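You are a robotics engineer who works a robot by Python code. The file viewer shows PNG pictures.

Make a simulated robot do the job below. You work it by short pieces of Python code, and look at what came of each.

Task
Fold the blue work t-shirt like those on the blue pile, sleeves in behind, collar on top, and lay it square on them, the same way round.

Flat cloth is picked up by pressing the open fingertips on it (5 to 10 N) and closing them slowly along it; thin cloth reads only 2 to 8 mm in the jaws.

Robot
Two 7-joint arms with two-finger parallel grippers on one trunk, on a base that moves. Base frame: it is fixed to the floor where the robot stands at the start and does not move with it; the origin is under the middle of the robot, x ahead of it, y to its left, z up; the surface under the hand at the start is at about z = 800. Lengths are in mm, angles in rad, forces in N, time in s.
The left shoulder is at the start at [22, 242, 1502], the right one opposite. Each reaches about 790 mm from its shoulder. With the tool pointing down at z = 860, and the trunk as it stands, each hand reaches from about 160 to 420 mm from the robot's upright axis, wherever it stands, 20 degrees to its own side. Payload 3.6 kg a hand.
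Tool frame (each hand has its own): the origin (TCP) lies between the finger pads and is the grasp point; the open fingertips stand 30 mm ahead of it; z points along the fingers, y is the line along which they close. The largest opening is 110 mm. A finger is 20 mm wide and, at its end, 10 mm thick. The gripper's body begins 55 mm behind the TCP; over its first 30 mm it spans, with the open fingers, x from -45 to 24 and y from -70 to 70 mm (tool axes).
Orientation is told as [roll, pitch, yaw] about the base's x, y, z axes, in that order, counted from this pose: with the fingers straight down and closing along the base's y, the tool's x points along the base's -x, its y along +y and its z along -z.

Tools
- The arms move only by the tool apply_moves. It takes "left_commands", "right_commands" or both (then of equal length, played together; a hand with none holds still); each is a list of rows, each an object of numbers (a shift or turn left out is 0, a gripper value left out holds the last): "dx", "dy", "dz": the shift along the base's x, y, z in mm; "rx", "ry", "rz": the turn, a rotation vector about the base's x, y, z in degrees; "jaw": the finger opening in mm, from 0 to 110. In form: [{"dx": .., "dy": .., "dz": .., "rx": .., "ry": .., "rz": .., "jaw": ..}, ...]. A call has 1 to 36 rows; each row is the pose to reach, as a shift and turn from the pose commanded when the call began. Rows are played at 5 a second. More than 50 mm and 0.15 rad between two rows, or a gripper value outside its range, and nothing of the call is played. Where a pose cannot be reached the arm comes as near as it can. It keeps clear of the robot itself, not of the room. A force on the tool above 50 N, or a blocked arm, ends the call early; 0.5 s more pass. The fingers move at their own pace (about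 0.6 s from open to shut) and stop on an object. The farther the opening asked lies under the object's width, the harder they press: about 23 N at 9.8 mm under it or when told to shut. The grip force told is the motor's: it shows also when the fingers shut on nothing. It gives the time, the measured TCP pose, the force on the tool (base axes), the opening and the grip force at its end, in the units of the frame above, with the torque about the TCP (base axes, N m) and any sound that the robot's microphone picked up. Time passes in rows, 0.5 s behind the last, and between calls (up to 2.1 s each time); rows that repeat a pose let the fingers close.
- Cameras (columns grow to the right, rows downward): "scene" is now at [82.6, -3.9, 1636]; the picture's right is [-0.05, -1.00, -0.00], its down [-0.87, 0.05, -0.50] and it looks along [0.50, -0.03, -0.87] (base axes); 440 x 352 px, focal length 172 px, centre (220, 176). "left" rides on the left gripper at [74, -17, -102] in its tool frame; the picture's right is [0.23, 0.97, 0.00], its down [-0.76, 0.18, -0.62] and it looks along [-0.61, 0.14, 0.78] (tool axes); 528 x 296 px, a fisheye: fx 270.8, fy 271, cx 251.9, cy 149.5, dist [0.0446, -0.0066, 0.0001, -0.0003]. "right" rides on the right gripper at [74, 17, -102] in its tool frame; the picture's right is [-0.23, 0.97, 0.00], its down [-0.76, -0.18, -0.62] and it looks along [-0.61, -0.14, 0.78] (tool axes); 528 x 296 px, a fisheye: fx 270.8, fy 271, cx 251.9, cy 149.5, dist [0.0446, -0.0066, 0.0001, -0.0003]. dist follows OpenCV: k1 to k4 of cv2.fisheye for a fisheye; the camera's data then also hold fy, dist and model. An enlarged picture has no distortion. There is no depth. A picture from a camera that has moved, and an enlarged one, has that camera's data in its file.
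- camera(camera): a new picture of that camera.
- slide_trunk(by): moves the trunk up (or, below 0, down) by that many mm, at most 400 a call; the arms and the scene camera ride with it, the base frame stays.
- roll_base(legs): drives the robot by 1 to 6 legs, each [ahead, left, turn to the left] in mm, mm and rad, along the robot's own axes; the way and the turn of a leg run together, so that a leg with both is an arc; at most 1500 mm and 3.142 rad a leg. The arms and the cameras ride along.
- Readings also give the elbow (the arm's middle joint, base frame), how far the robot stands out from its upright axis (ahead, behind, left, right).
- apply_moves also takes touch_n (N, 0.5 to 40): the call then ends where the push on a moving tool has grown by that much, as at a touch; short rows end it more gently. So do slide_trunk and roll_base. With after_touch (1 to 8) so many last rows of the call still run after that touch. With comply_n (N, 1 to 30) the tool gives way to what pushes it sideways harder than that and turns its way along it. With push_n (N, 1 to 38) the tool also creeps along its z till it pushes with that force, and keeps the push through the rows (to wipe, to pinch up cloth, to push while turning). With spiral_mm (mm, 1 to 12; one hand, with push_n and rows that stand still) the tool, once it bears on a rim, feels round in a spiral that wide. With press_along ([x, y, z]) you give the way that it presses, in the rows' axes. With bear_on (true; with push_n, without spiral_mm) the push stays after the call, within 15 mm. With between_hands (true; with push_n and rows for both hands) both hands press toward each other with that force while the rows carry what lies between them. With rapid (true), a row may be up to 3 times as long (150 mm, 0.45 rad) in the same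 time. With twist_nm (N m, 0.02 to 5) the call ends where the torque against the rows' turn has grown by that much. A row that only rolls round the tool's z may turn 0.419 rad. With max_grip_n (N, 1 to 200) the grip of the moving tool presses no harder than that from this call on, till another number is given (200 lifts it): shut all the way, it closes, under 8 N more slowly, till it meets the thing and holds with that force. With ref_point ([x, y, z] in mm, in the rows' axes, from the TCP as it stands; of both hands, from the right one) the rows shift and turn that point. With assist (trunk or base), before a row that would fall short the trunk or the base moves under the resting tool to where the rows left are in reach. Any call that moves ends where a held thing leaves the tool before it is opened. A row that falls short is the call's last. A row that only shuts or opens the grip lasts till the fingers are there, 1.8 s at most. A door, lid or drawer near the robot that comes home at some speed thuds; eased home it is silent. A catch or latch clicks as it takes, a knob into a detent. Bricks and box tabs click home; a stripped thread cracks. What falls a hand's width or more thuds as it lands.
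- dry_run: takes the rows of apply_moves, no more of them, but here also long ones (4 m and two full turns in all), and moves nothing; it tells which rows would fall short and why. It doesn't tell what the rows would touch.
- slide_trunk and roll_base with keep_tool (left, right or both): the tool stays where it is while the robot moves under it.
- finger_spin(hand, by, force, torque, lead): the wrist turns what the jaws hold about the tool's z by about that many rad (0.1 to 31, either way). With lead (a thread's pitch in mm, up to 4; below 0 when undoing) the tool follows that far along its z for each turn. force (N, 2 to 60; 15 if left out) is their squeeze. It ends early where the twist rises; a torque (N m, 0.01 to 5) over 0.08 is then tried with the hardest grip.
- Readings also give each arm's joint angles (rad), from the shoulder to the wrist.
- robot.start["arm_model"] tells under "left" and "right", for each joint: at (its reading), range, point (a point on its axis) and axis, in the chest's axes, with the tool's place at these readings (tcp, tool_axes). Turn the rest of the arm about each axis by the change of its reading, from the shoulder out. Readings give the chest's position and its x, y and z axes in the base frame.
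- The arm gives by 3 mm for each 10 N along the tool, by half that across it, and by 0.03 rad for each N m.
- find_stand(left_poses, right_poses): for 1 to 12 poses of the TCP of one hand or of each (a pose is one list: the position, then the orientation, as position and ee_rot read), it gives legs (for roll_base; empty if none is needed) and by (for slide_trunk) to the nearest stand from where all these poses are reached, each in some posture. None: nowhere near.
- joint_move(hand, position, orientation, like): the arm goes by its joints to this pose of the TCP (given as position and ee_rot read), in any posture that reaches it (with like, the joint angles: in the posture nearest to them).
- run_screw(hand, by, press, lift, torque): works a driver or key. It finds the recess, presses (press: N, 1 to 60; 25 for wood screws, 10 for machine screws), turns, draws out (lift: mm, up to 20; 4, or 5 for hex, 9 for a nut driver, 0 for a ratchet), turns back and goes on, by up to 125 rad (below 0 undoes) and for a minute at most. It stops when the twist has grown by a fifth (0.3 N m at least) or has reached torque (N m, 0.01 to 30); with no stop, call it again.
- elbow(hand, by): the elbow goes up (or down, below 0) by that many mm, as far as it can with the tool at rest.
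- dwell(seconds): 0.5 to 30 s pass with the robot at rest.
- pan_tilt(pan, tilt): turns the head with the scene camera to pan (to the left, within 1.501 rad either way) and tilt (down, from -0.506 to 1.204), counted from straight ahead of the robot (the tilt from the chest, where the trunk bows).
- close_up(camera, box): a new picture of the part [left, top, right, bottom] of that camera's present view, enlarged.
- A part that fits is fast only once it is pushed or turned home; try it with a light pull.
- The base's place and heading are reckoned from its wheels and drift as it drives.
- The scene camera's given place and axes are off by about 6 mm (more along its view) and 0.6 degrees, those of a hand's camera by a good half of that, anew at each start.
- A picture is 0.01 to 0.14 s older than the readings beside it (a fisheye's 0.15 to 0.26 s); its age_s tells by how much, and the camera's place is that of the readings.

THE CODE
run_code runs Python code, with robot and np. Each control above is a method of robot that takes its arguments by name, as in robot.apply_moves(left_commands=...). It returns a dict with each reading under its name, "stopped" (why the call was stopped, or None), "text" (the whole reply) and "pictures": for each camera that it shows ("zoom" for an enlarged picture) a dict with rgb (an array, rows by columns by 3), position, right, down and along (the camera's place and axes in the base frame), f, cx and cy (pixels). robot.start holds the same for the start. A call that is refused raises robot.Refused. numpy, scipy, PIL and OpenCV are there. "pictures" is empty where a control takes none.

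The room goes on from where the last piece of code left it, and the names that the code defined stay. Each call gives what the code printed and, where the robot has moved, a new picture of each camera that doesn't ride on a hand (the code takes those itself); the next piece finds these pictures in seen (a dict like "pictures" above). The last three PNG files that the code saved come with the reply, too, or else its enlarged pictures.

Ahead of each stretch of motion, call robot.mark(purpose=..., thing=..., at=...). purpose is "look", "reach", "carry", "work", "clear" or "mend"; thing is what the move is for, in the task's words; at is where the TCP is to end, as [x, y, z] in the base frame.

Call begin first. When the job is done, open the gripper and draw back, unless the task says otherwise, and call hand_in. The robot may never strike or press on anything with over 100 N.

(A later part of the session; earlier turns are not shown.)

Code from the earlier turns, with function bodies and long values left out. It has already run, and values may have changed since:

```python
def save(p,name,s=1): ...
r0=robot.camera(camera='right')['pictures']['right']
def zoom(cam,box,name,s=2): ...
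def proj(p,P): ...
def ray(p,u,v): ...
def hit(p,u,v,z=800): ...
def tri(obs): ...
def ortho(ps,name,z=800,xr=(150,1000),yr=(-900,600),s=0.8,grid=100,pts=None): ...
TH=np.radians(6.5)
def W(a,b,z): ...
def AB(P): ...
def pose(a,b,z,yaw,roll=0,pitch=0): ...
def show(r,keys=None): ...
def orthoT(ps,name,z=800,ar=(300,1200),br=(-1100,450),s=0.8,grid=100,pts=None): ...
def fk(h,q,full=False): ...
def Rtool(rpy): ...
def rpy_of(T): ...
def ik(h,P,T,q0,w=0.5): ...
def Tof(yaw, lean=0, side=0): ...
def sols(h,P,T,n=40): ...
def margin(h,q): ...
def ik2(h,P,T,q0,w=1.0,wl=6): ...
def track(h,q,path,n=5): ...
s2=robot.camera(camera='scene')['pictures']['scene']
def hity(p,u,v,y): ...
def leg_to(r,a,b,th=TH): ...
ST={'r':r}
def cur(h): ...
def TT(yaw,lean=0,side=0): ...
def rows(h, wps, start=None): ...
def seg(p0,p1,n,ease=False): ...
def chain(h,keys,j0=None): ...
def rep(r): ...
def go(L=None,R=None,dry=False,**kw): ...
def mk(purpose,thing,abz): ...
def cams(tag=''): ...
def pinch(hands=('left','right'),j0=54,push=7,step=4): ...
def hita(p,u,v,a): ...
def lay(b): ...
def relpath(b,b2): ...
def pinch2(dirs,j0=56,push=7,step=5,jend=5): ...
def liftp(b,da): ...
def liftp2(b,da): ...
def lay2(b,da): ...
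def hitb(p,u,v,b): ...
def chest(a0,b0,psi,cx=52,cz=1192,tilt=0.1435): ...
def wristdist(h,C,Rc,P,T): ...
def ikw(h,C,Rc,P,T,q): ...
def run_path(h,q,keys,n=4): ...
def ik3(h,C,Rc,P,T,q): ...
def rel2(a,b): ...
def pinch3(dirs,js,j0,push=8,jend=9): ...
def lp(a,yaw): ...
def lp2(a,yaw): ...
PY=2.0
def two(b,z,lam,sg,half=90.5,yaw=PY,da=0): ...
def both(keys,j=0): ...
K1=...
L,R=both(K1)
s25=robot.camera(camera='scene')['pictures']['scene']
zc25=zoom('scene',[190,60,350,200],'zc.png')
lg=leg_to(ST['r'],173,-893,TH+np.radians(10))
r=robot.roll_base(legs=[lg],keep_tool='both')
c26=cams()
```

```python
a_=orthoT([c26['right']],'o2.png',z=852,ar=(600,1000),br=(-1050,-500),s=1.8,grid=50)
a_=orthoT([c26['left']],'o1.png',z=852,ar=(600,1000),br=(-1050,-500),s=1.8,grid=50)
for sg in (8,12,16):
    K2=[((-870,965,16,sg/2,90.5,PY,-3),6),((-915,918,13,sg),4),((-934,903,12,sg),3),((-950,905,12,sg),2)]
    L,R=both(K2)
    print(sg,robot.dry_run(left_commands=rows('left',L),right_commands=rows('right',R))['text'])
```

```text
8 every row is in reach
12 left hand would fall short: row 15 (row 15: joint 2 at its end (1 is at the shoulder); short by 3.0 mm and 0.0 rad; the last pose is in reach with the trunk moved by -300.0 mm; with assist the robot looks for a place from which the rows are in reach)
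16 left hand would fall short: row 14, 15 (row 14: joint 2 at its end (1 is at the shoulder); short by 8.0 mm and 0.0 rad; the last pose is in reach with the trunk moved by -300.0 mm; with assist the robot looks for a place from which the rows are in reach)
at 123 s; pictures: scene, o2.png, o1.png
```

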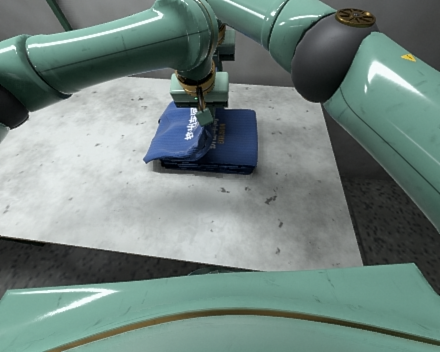

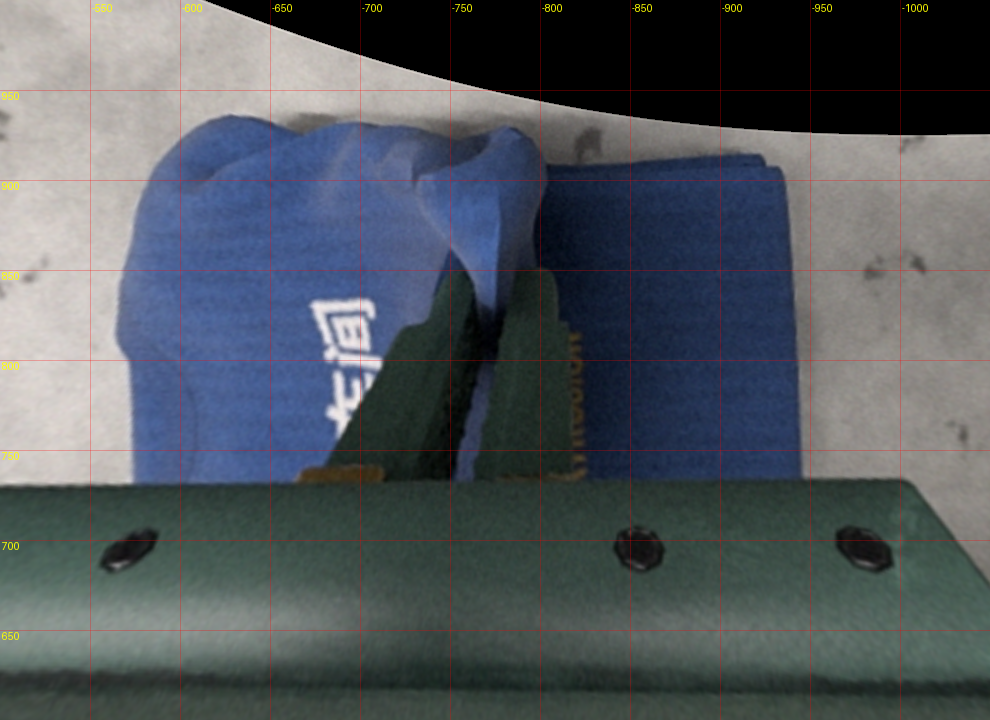

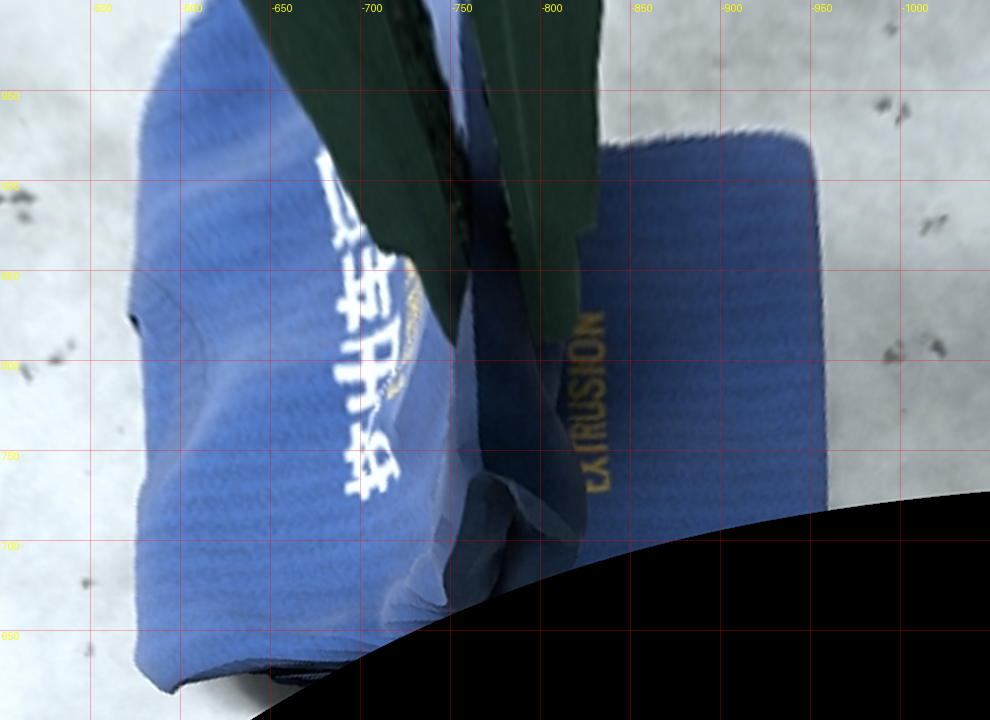

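```python
K2=[((-872,968,16,5,90.5,PY,-7),6),((-917,922,13,11,90.5,PY,-5),5),((-934,905,12,12,90.5,PY,-4),3)]
L,R=both(K2)
d=robot.dry_run(left_commands=rows('left',L),right_commands=rows('right',R));print(d['text'])
if 'every row' in d['text']:
    mk('carry','blue work t-shirt, lay on the blue pile',L[-1][0])
    r=go(L,R)
    c27=cams()
    s27=robot.camera(camera='scene')['pictures']['scene']
    zc27=zoom('scene',[135,80,275,192],'zc.png')
    orthoT([s27,zc27],'o1.png',z=872,ar=(550,1000),br=(-1050,-450),s=1.8,grid=50)
```

```text
every row is in reach
t 129.4 stopped None
  left [ 672.9 -936.6  906.3] [0.218, -0.21, 0.101] F [0.1 1.4 2.2] jaw 7.8 21.5 [ 1.49 -0.35 -1.64  0.99  1.74 -1.93  1.82]
  right [ 854.2 -930.6  906.4] [-0.218, 0.209, -3.041] F [-0.5  1.5  1.3] jaw 7.5 19.8 [ 1.45  0.37 -1.39  0.97 -2.22  1.42  0.35]
  > left joints allow a turn about the tool's z of: [4.712, -1.222]
  > right joints allow a turn about the tool's z of: [2.793, -3.316]
at 133 s; pictures: scene, hands.png, zc.png, o1.png
```

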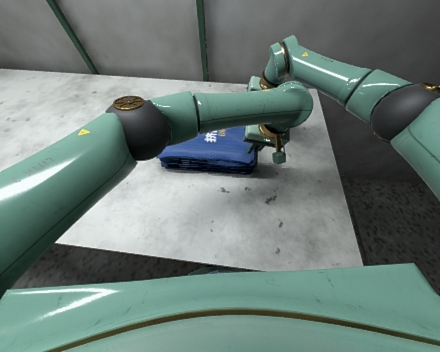

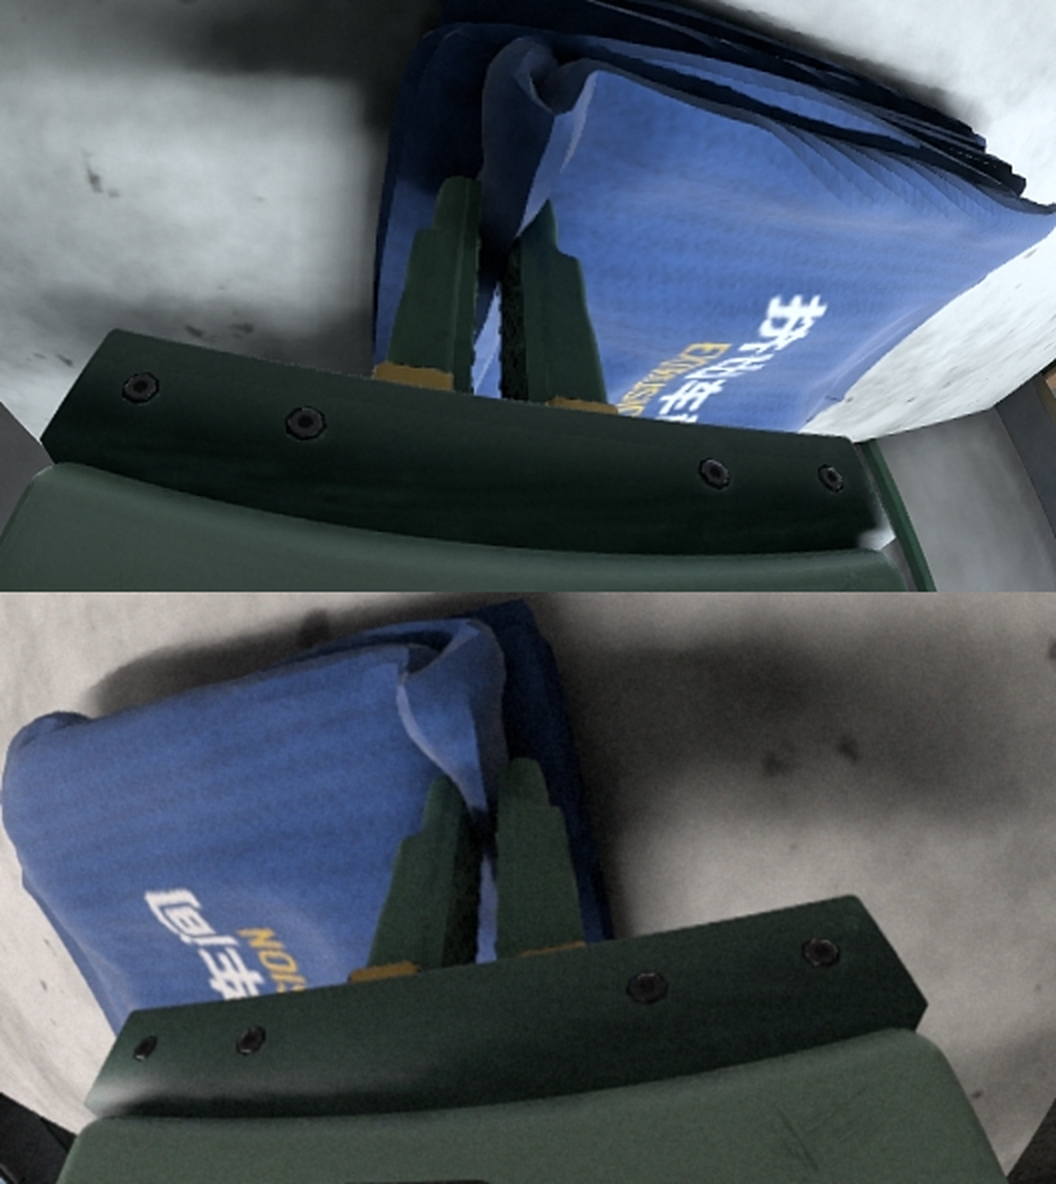

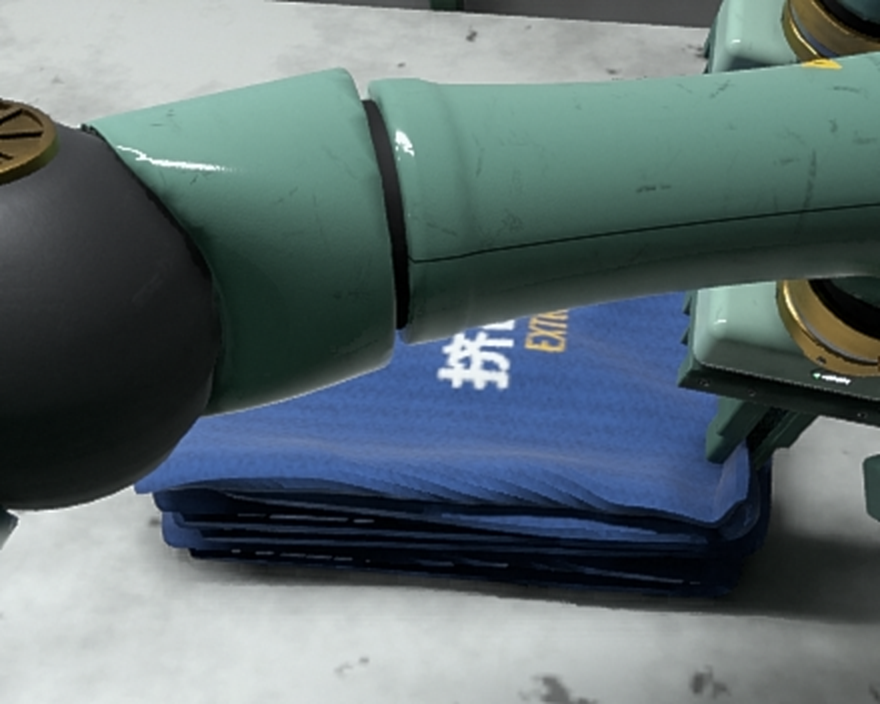

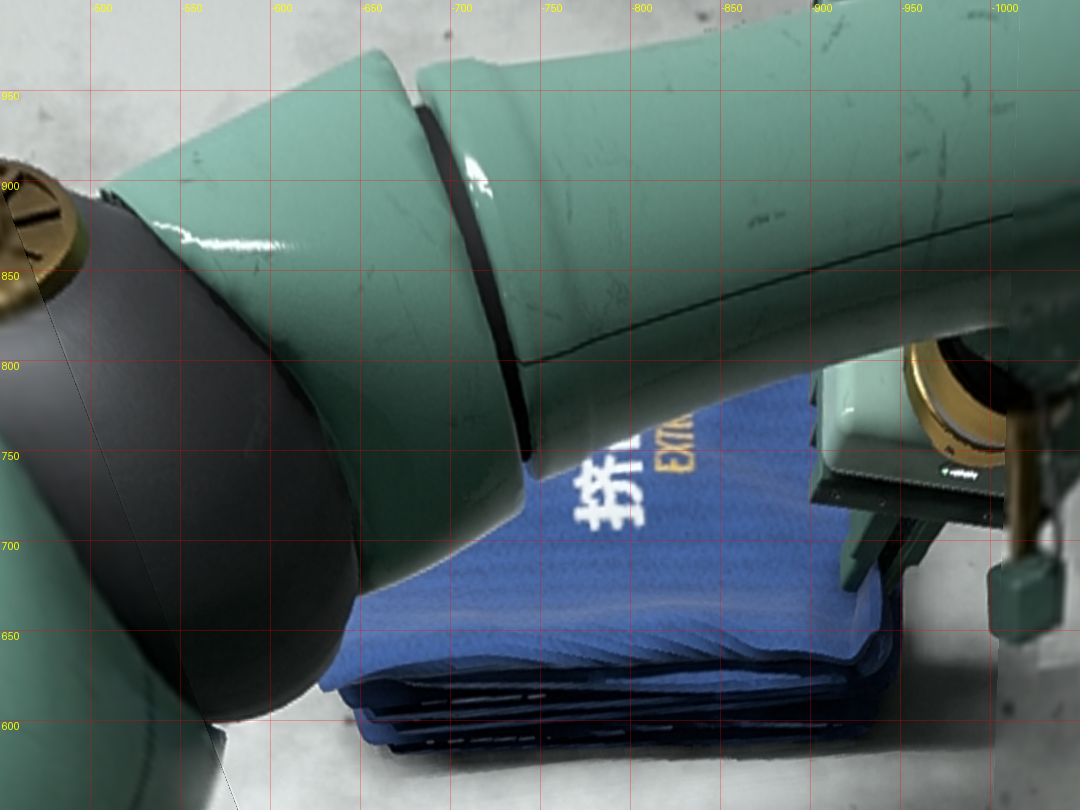

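```python
zl27=zoom('left',[380,80,528,228],'za.png',1.8)
zr27=zoom('right',[0,40,130,230],'zb.png',1.8)
a_=orthoT([c27['right']],'o2.png',z=875,ar=(600,1000),br=(-1050,-500),s=1.8,grid=50)
```

```text
at 137 s; pictures: za.png, zb.png, o2.png
```

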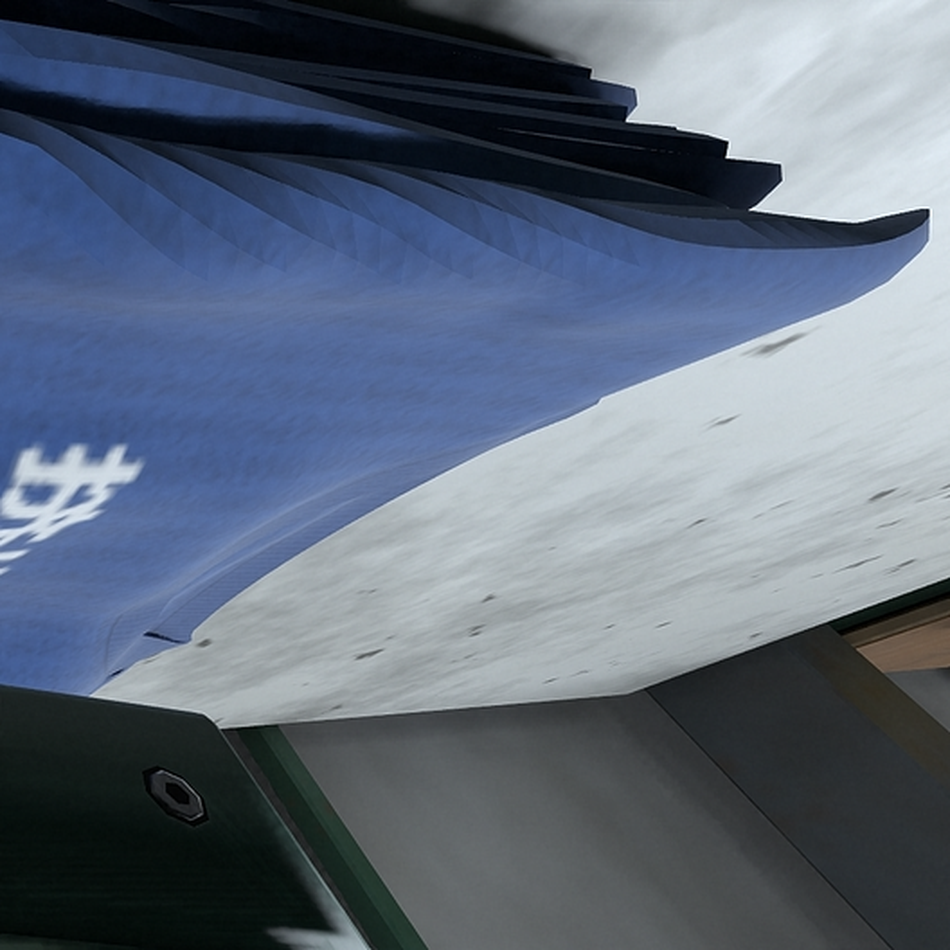

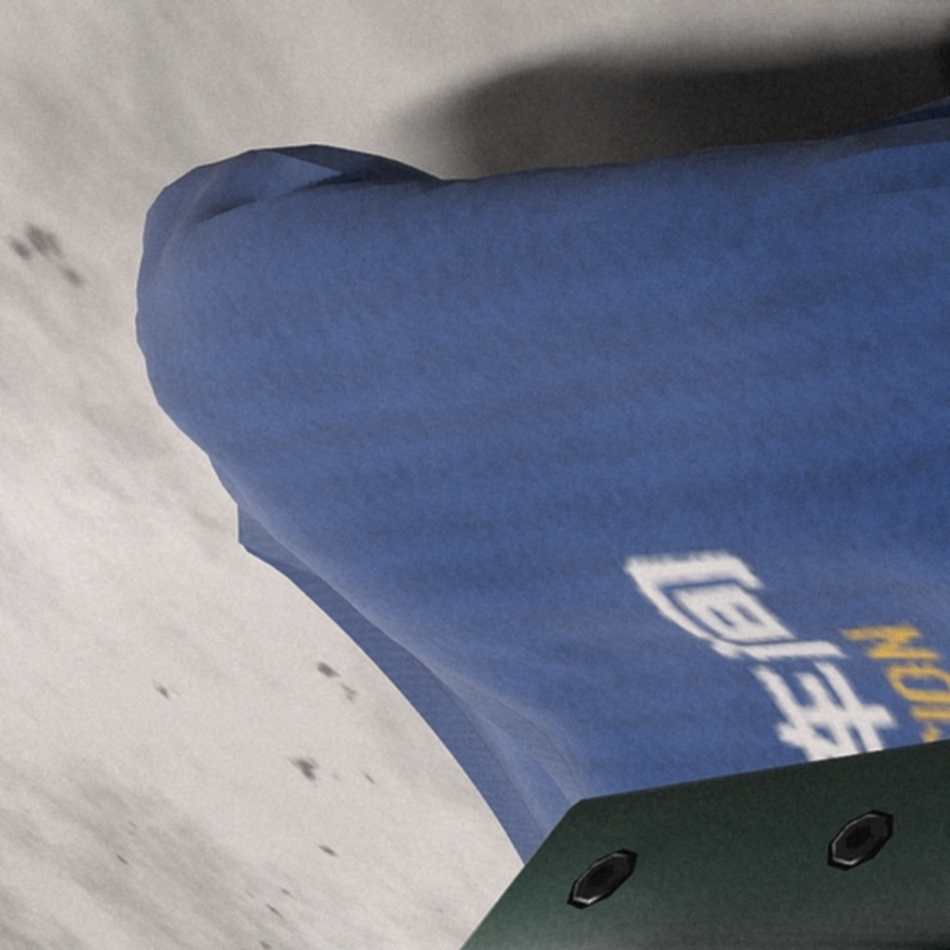

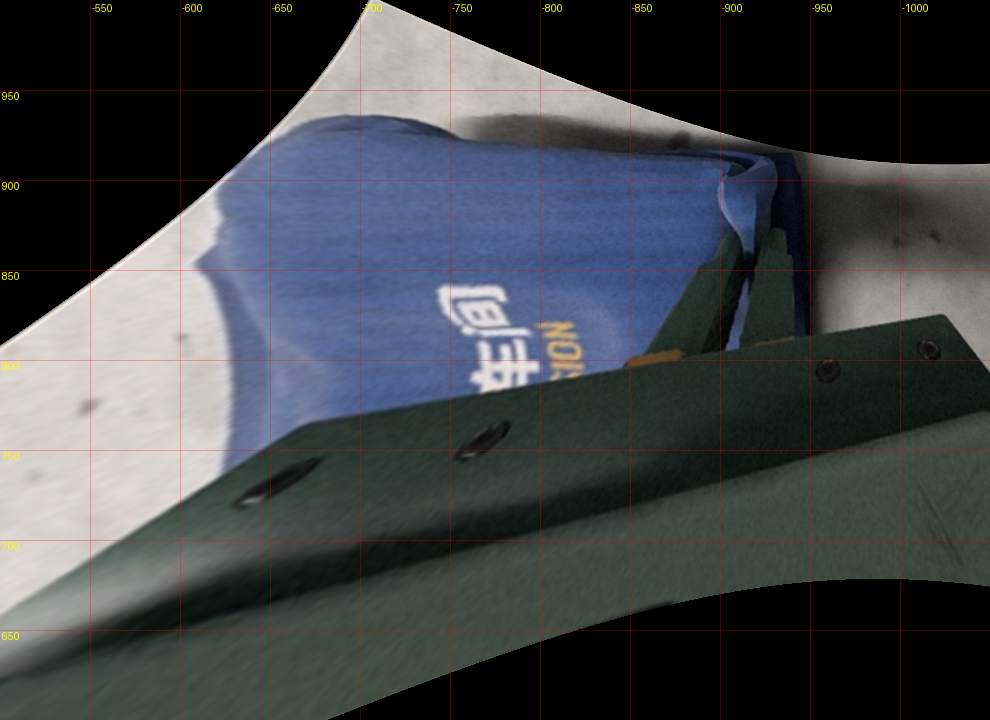

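```python
def bothj(keys,j0):
    kl=[];kr=[]
    for k,j,n in keys:
        l,r_=two(*k);kl.append((l[0],l[1],j,n));kr.append((r_[0],r_[1],j,n))
    return chain('left',kl,j0),chain('right',kr,j0)
L,R=bothj([((-942,909,12,10,90.5,PY,-4),30,2),((-950,915,12,7,90.5,PY,-4),42,2),((-954,935,12,4,90.5,PY,-4),46,2),((-950,985,12,0,90.5,PY,-4),50,3)],14)
d=robot.dry_run(left_commands=rows('left',L),right_commands=rows('right',R));print(d['text'])
if 'every row' in d['text']:
    mk('clear','blue work t-shirt',L[-1][0])
    r=go(L,R)
    c28=cams()
    s28=robot.camera(camera='scene')['pictures']['scene']
    zc28=zoom('scene',[135,80,275,192],'zc.png')
```

```text
every row is in reach
t 142.7 stopped None
  left [ 674.7 -954.2  983.8] [-0.004, -0.208, 0.15] F [ 0.   0.  -0.3] jaw 48.6 0.2 [ 1.6  -0.25 -1.48  1.16  1.83 -1.9   1.86]
  right [ 855.4 -947.6  983.7] [0.004, 0.206, -2.988] F [0.2 0.2 0. ] jaw 48.6 0.0 [ 1.67  0.34 -1.55  0.98 -2.27  1.69  0.28]
  > left joints allow a turn about the tool's z of: [4.887, -1.222]
  > right joints allow a turn about the tool's z of: [2.967, -3.316]
at 143 s; pictures: scene, hands.png, zc.png
```

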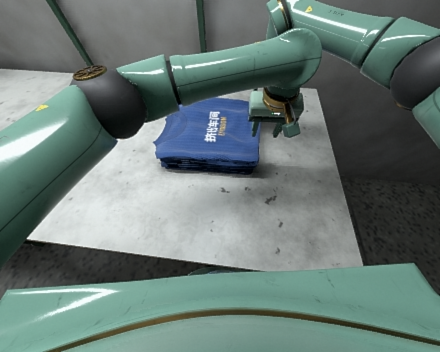

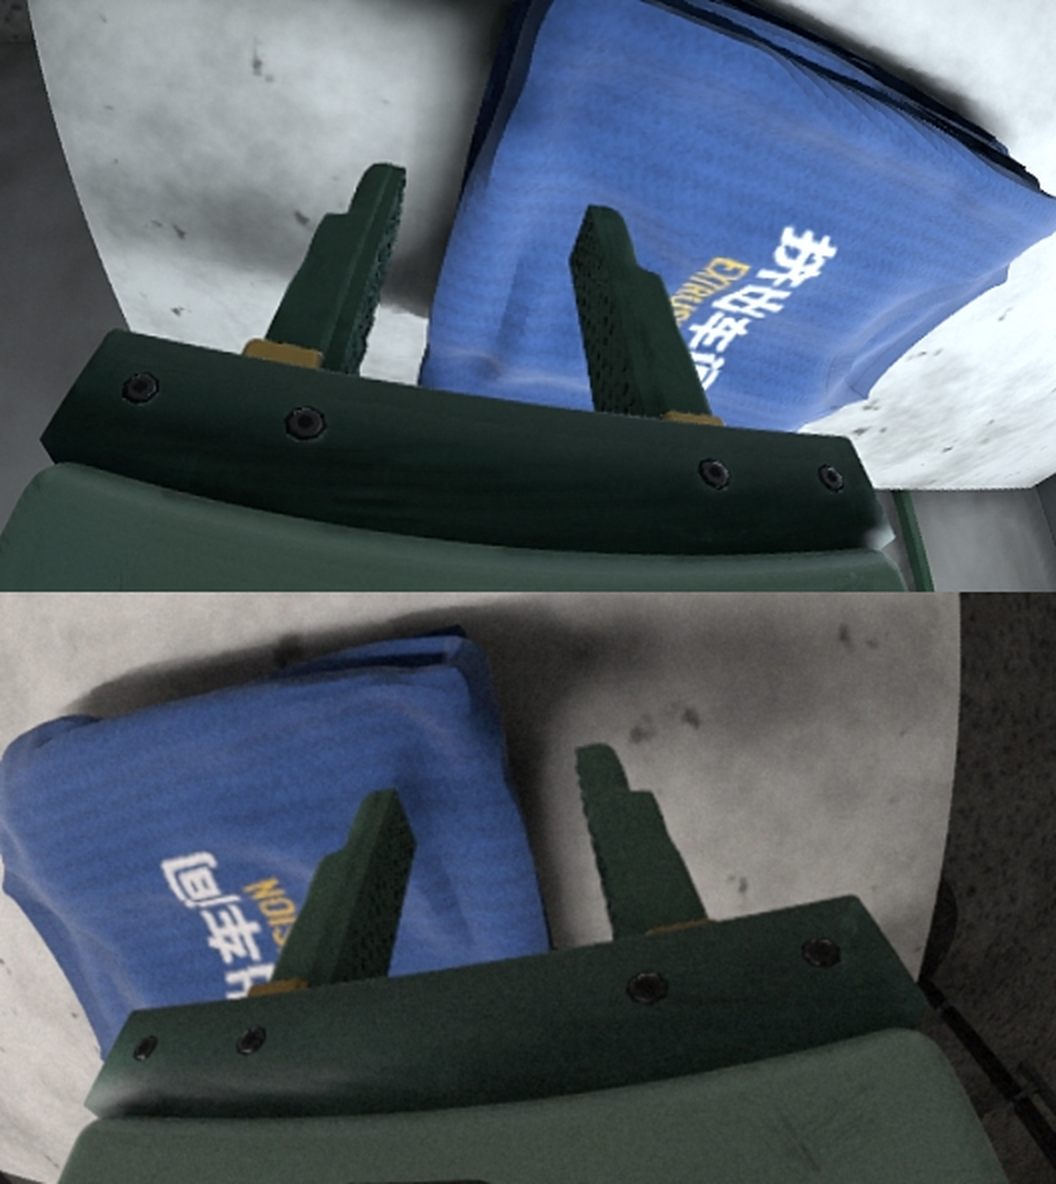

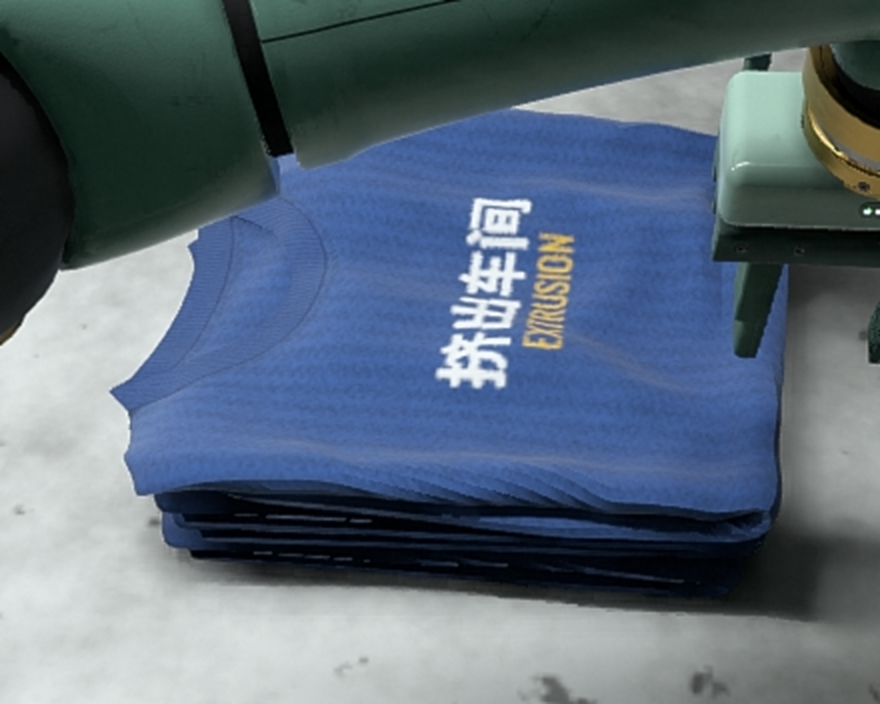

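```python
L=chain('left',[((640,-850,1040),TT(-8,14,-4),60,4),((580,-520,1040),TT(-45,14,-14),80,10)],50)
R=chain('right',[((850,-925,1060),TT(-178,15,3),60,4),((835,-860,1170),TT(-178,20,10),80,10)],50)
d=robot.dry_run(left_commands=rows('left',L),right_commands=rows('right',R));print(d['text'])
if 'every row' in d['text']:
    mk('clear','blue work t-shirt',L[-1][0])
    r=go(L,R)
    c29=cams()
    s29=robot.camera(camera='scene')['pictures']['scene']
    zc29=zoom('scene',[140,80,275,188],'zc.png')
    orthoT([c29['right']],'o2.png',z=875,ar=(550,1000),br=(-1050,-500),s=2,grid=50)
```

```text
every row is in reach
t 146.4 stopped None
  left [ 579.8 -519.6 1040.3] [-0.003, -0.344, -0.641] F [ 0.1 -0.1 -0.1] jaw 80.7 0.1 [ 1.27  1.17 -0.93  2.    2.14 -1.82  0.42]
  right [ 835.  -859.8 1170.3] [-0.169, 0.345, -3.06] F [0.4 0.5 0.4] jaw 80.4 0.0 [ 1.96  0.21 -1.46  0.97 -2.23  1.82  0.38]
  > left joints allow a turn about the tool's z of: [4.014, -2.618]
  > right joints allow a turn about the tool's z of: [2.793, -3.491]
at 146 s; pictures: scene, hands.png, zc.png, o2.png
```

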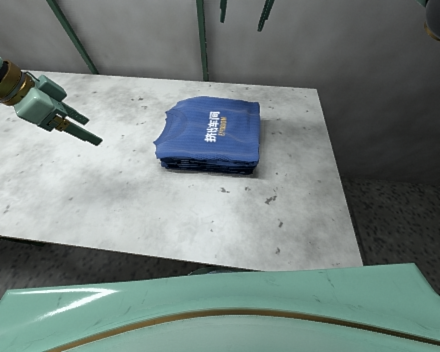

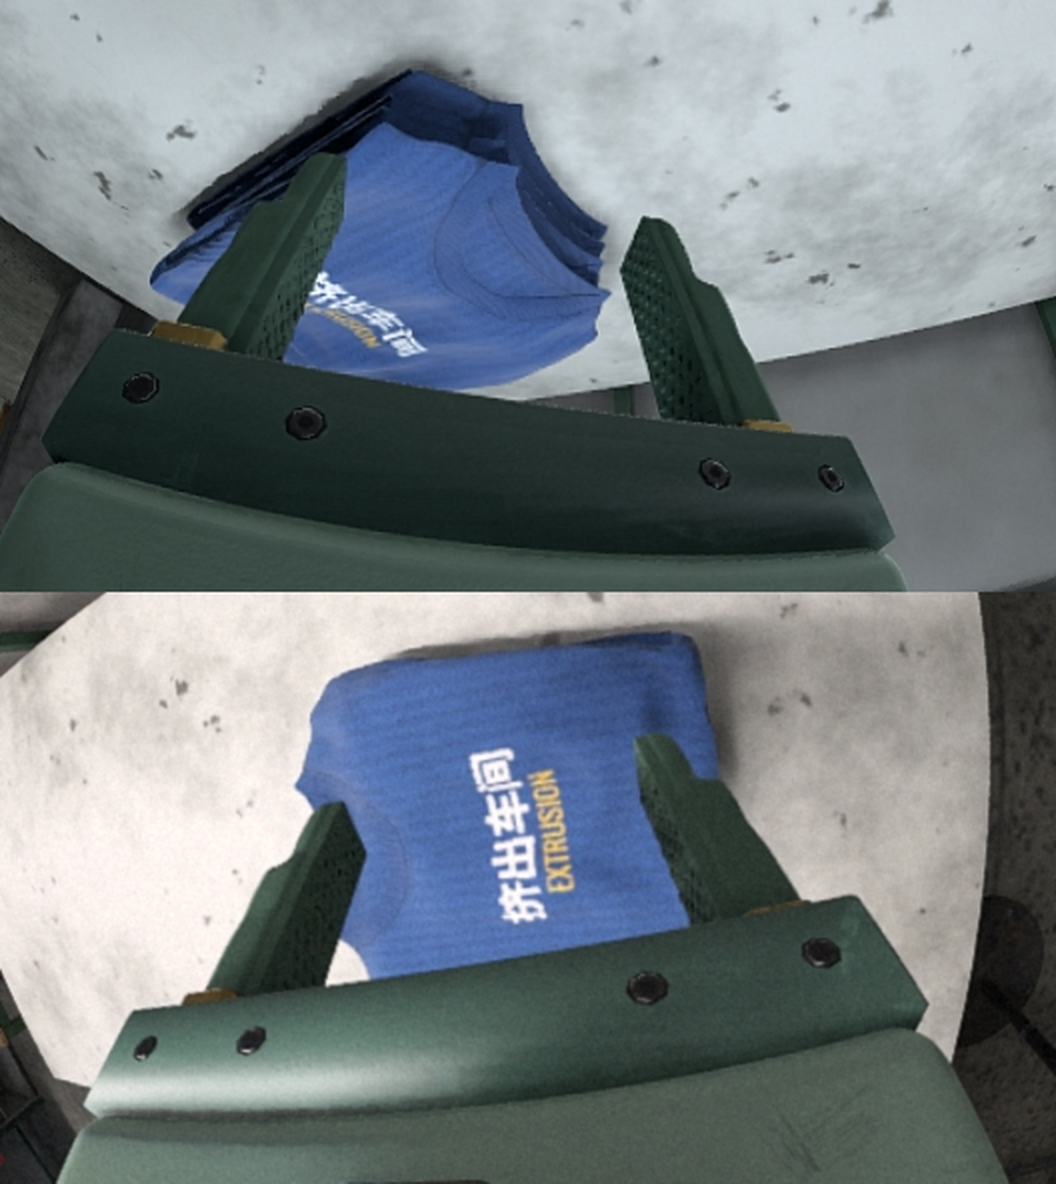

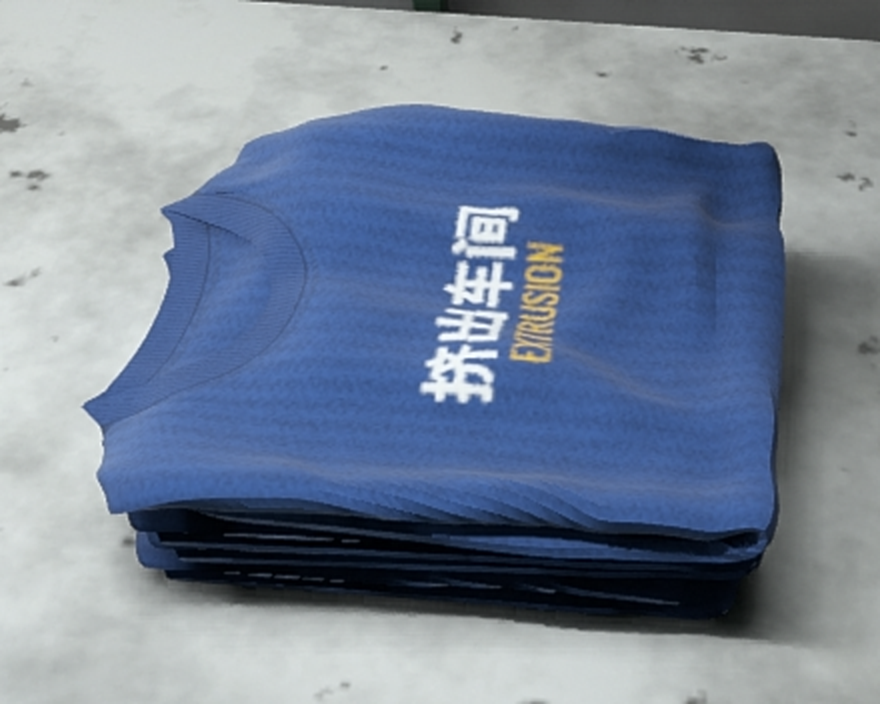

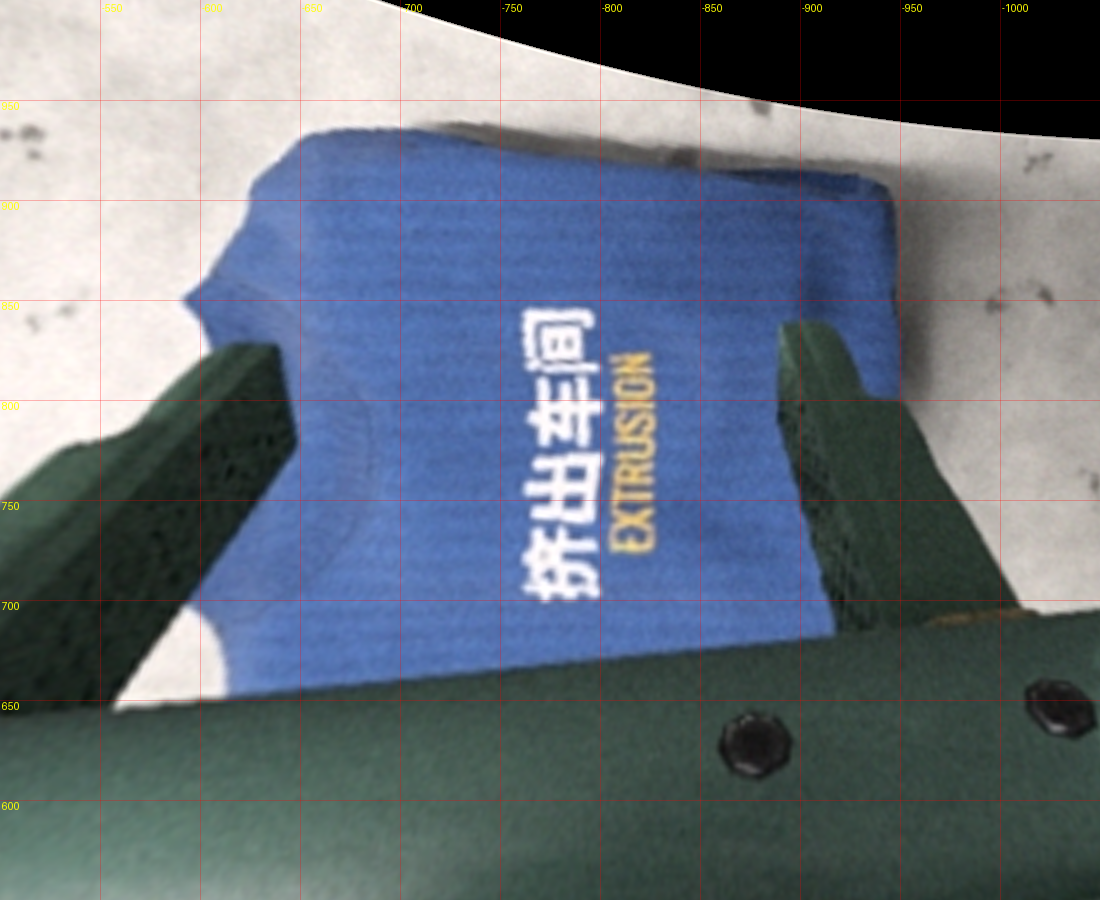

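```python
zl29=zoom('left',[170,30,330,205],'za.png',1.8)
zr29=zoom('right',[135,10,275,120],'zb.png',1.8)
R29=c29['right']
for n,(u,v),(u2,v2) in (('jian_top',(470,754),(459,208)),('jian_bot',(512,749),(517,206)),('N',(551,770),(563,243)),('E',(574,890),(550,362)),('ji',(503,921),(433,403)),('farneck',(295,789),(161,210)),('farsh',(311,713),(245,147)),('foldfar',(695,645),(768,143))):
    X,e=tri([(R29,u/2,(v-592)/2),(zc29,u2/2,v2/2)]);print(n,AB(X).round(),np.round(e,1))
print([hita(zc29,415/2,104/2,a).round() for a in (890,905,920,935)])
print([hita(zc29,700/2,138/2,a).round() for a in (890,905,920)])
```

```text
jian_top [ 846. -767.  880.] [2.6 2.6]
jian_bot [ 845. -801.  885.] [2.1 2.1]
N [ 824. -829.  880.] [3.7 3.7]
E [ 728. -832.  886.] [3.6 3.6]
ji [ 703. -770.  876.] [7.6 7.6]
farneck [ 847. -583.  859.] [2.5 2.5]
farsh [ 912. -619.  858.] [2. 2.]
foldfar [ 899. -943.  899.] [0.5 0.5]
[array([ 890., -739.,  913.]), array([ 905., -735.,  902.]), array([ 920., -732.,  891.]), array([ 935., -728.,  880.])]
[array([ 890., -904.,  905.]), array([ 905., -904.,  894.]), array([ 920., -905.,  883.])]
at 146 s; pictures: za.png, zb.png
```

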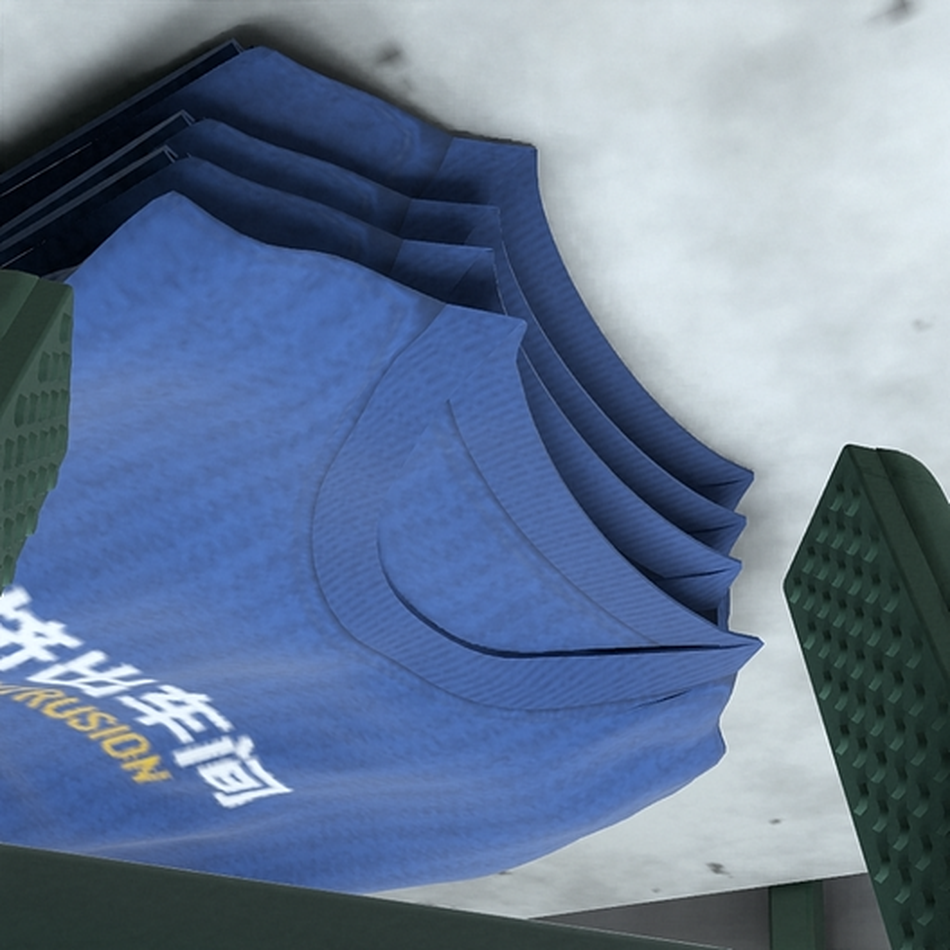

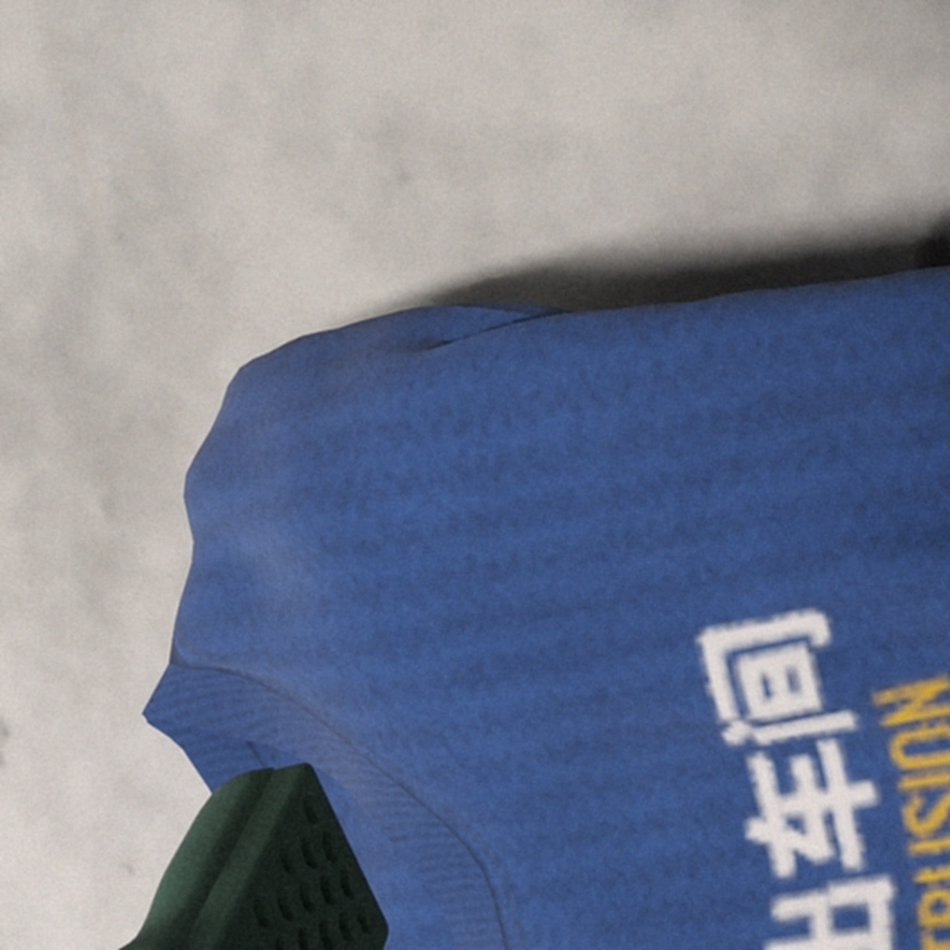

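```python
L=chain('left',[((510,-545,1085),TT(-45,8,-6),110,10,True)],80)
R=chain('right',[((590,-1090,1130),TT(-165,8,3),110,14,True)],80)
L+=[L[-1]]*(len(R)-len(L))
d=robot.dry_run(left_commands=rows('left',L),right_commands=rows('right',R));print(d['text'])
if 'every row' in d['text']:
    mk('clear','blue work t-shirt',R[-1][0])
    r=go(L,R)
    s30=robot.camera(camera='scene')['pictures']['scene']
    zc30=zoom('scene',[140,80,275,188],'zc.png')
    orthoT([s30,zc30],'o1.png',z=882,ar=(550,1000),br=(-1050,-500),s=2,grid=50)
    print('change since last look',np.abs(zc30['rgb'].astype(float)-zc29['rgb']).mean())
```

```text
every row is in reach
t 149.7 stopped None
  left [ 510.3 -545.2 1084.6] [0.023, -0.173, -0.665] F [ 0.2  0.1 -0.2] jaw 110.1 0.1 [ 1.52  1.22 -1.04  2.23  2.43 -2.13  0.8 ]
  right [  589.5 -1090.   1129.8] [-0.017, 0.149, -2.765] F [0.1 0.6 0.4] jaw 109.5 0.1 [ 2.    1.16 -1.4   2.27 -2.07  2.15  0.31]
  > left joints allow a turn about the tool's z of: [4.363, -2.269]
  > right joints allow a turn about the tool's z of: [3.142, -3.316]
change since last look 4.250660726584022
at 150 s; pictures: scene, zc.png, o1.png
```

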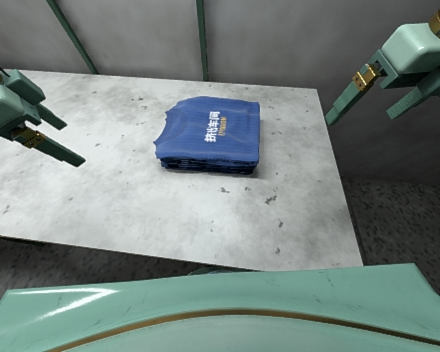

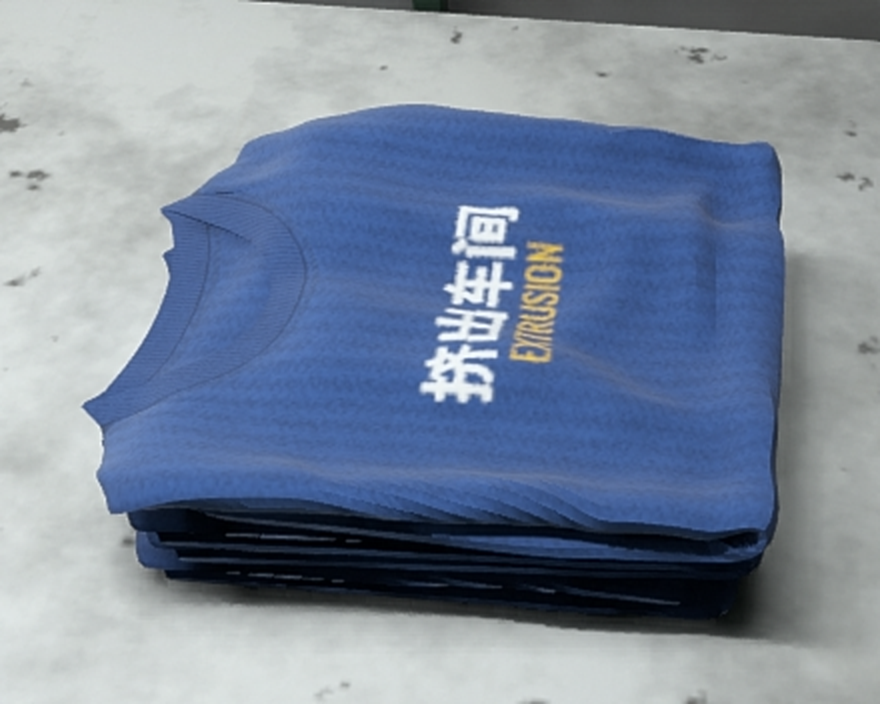

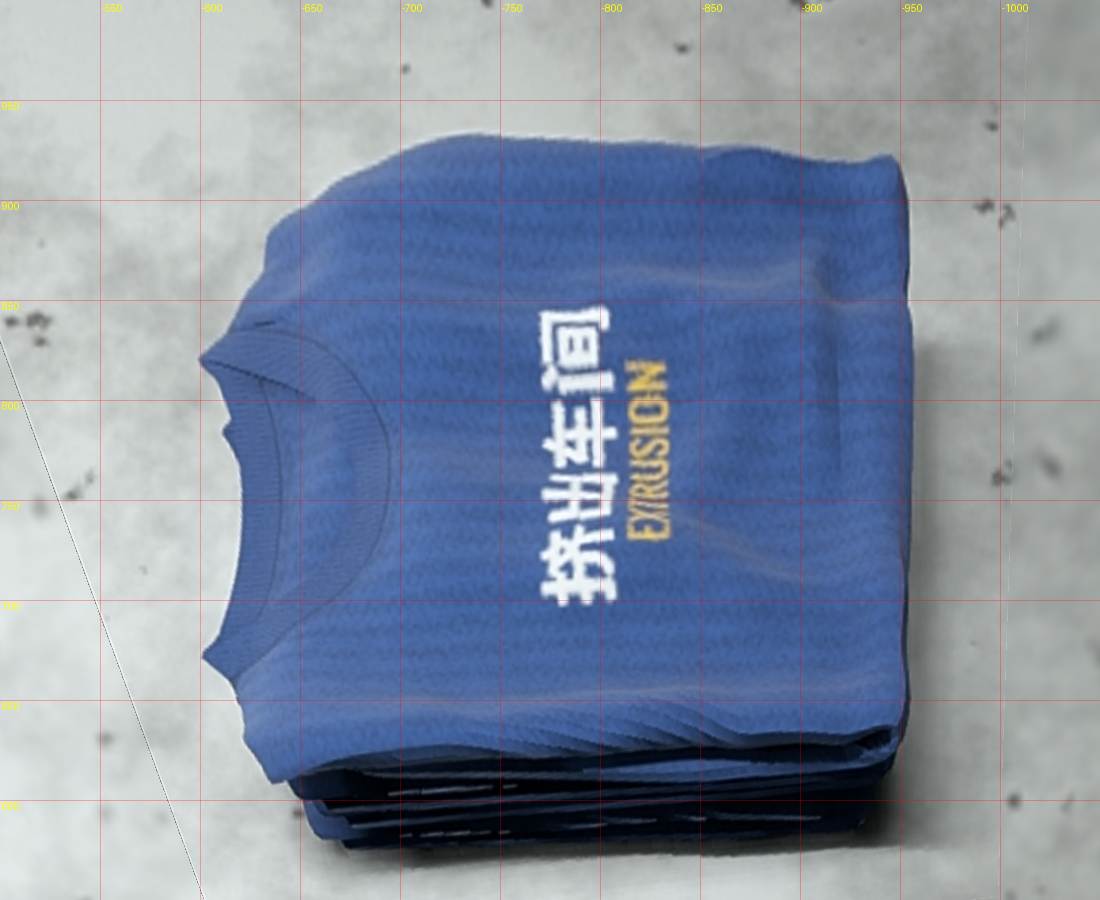

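Request:
hand_in()

```text
Handed in.
```

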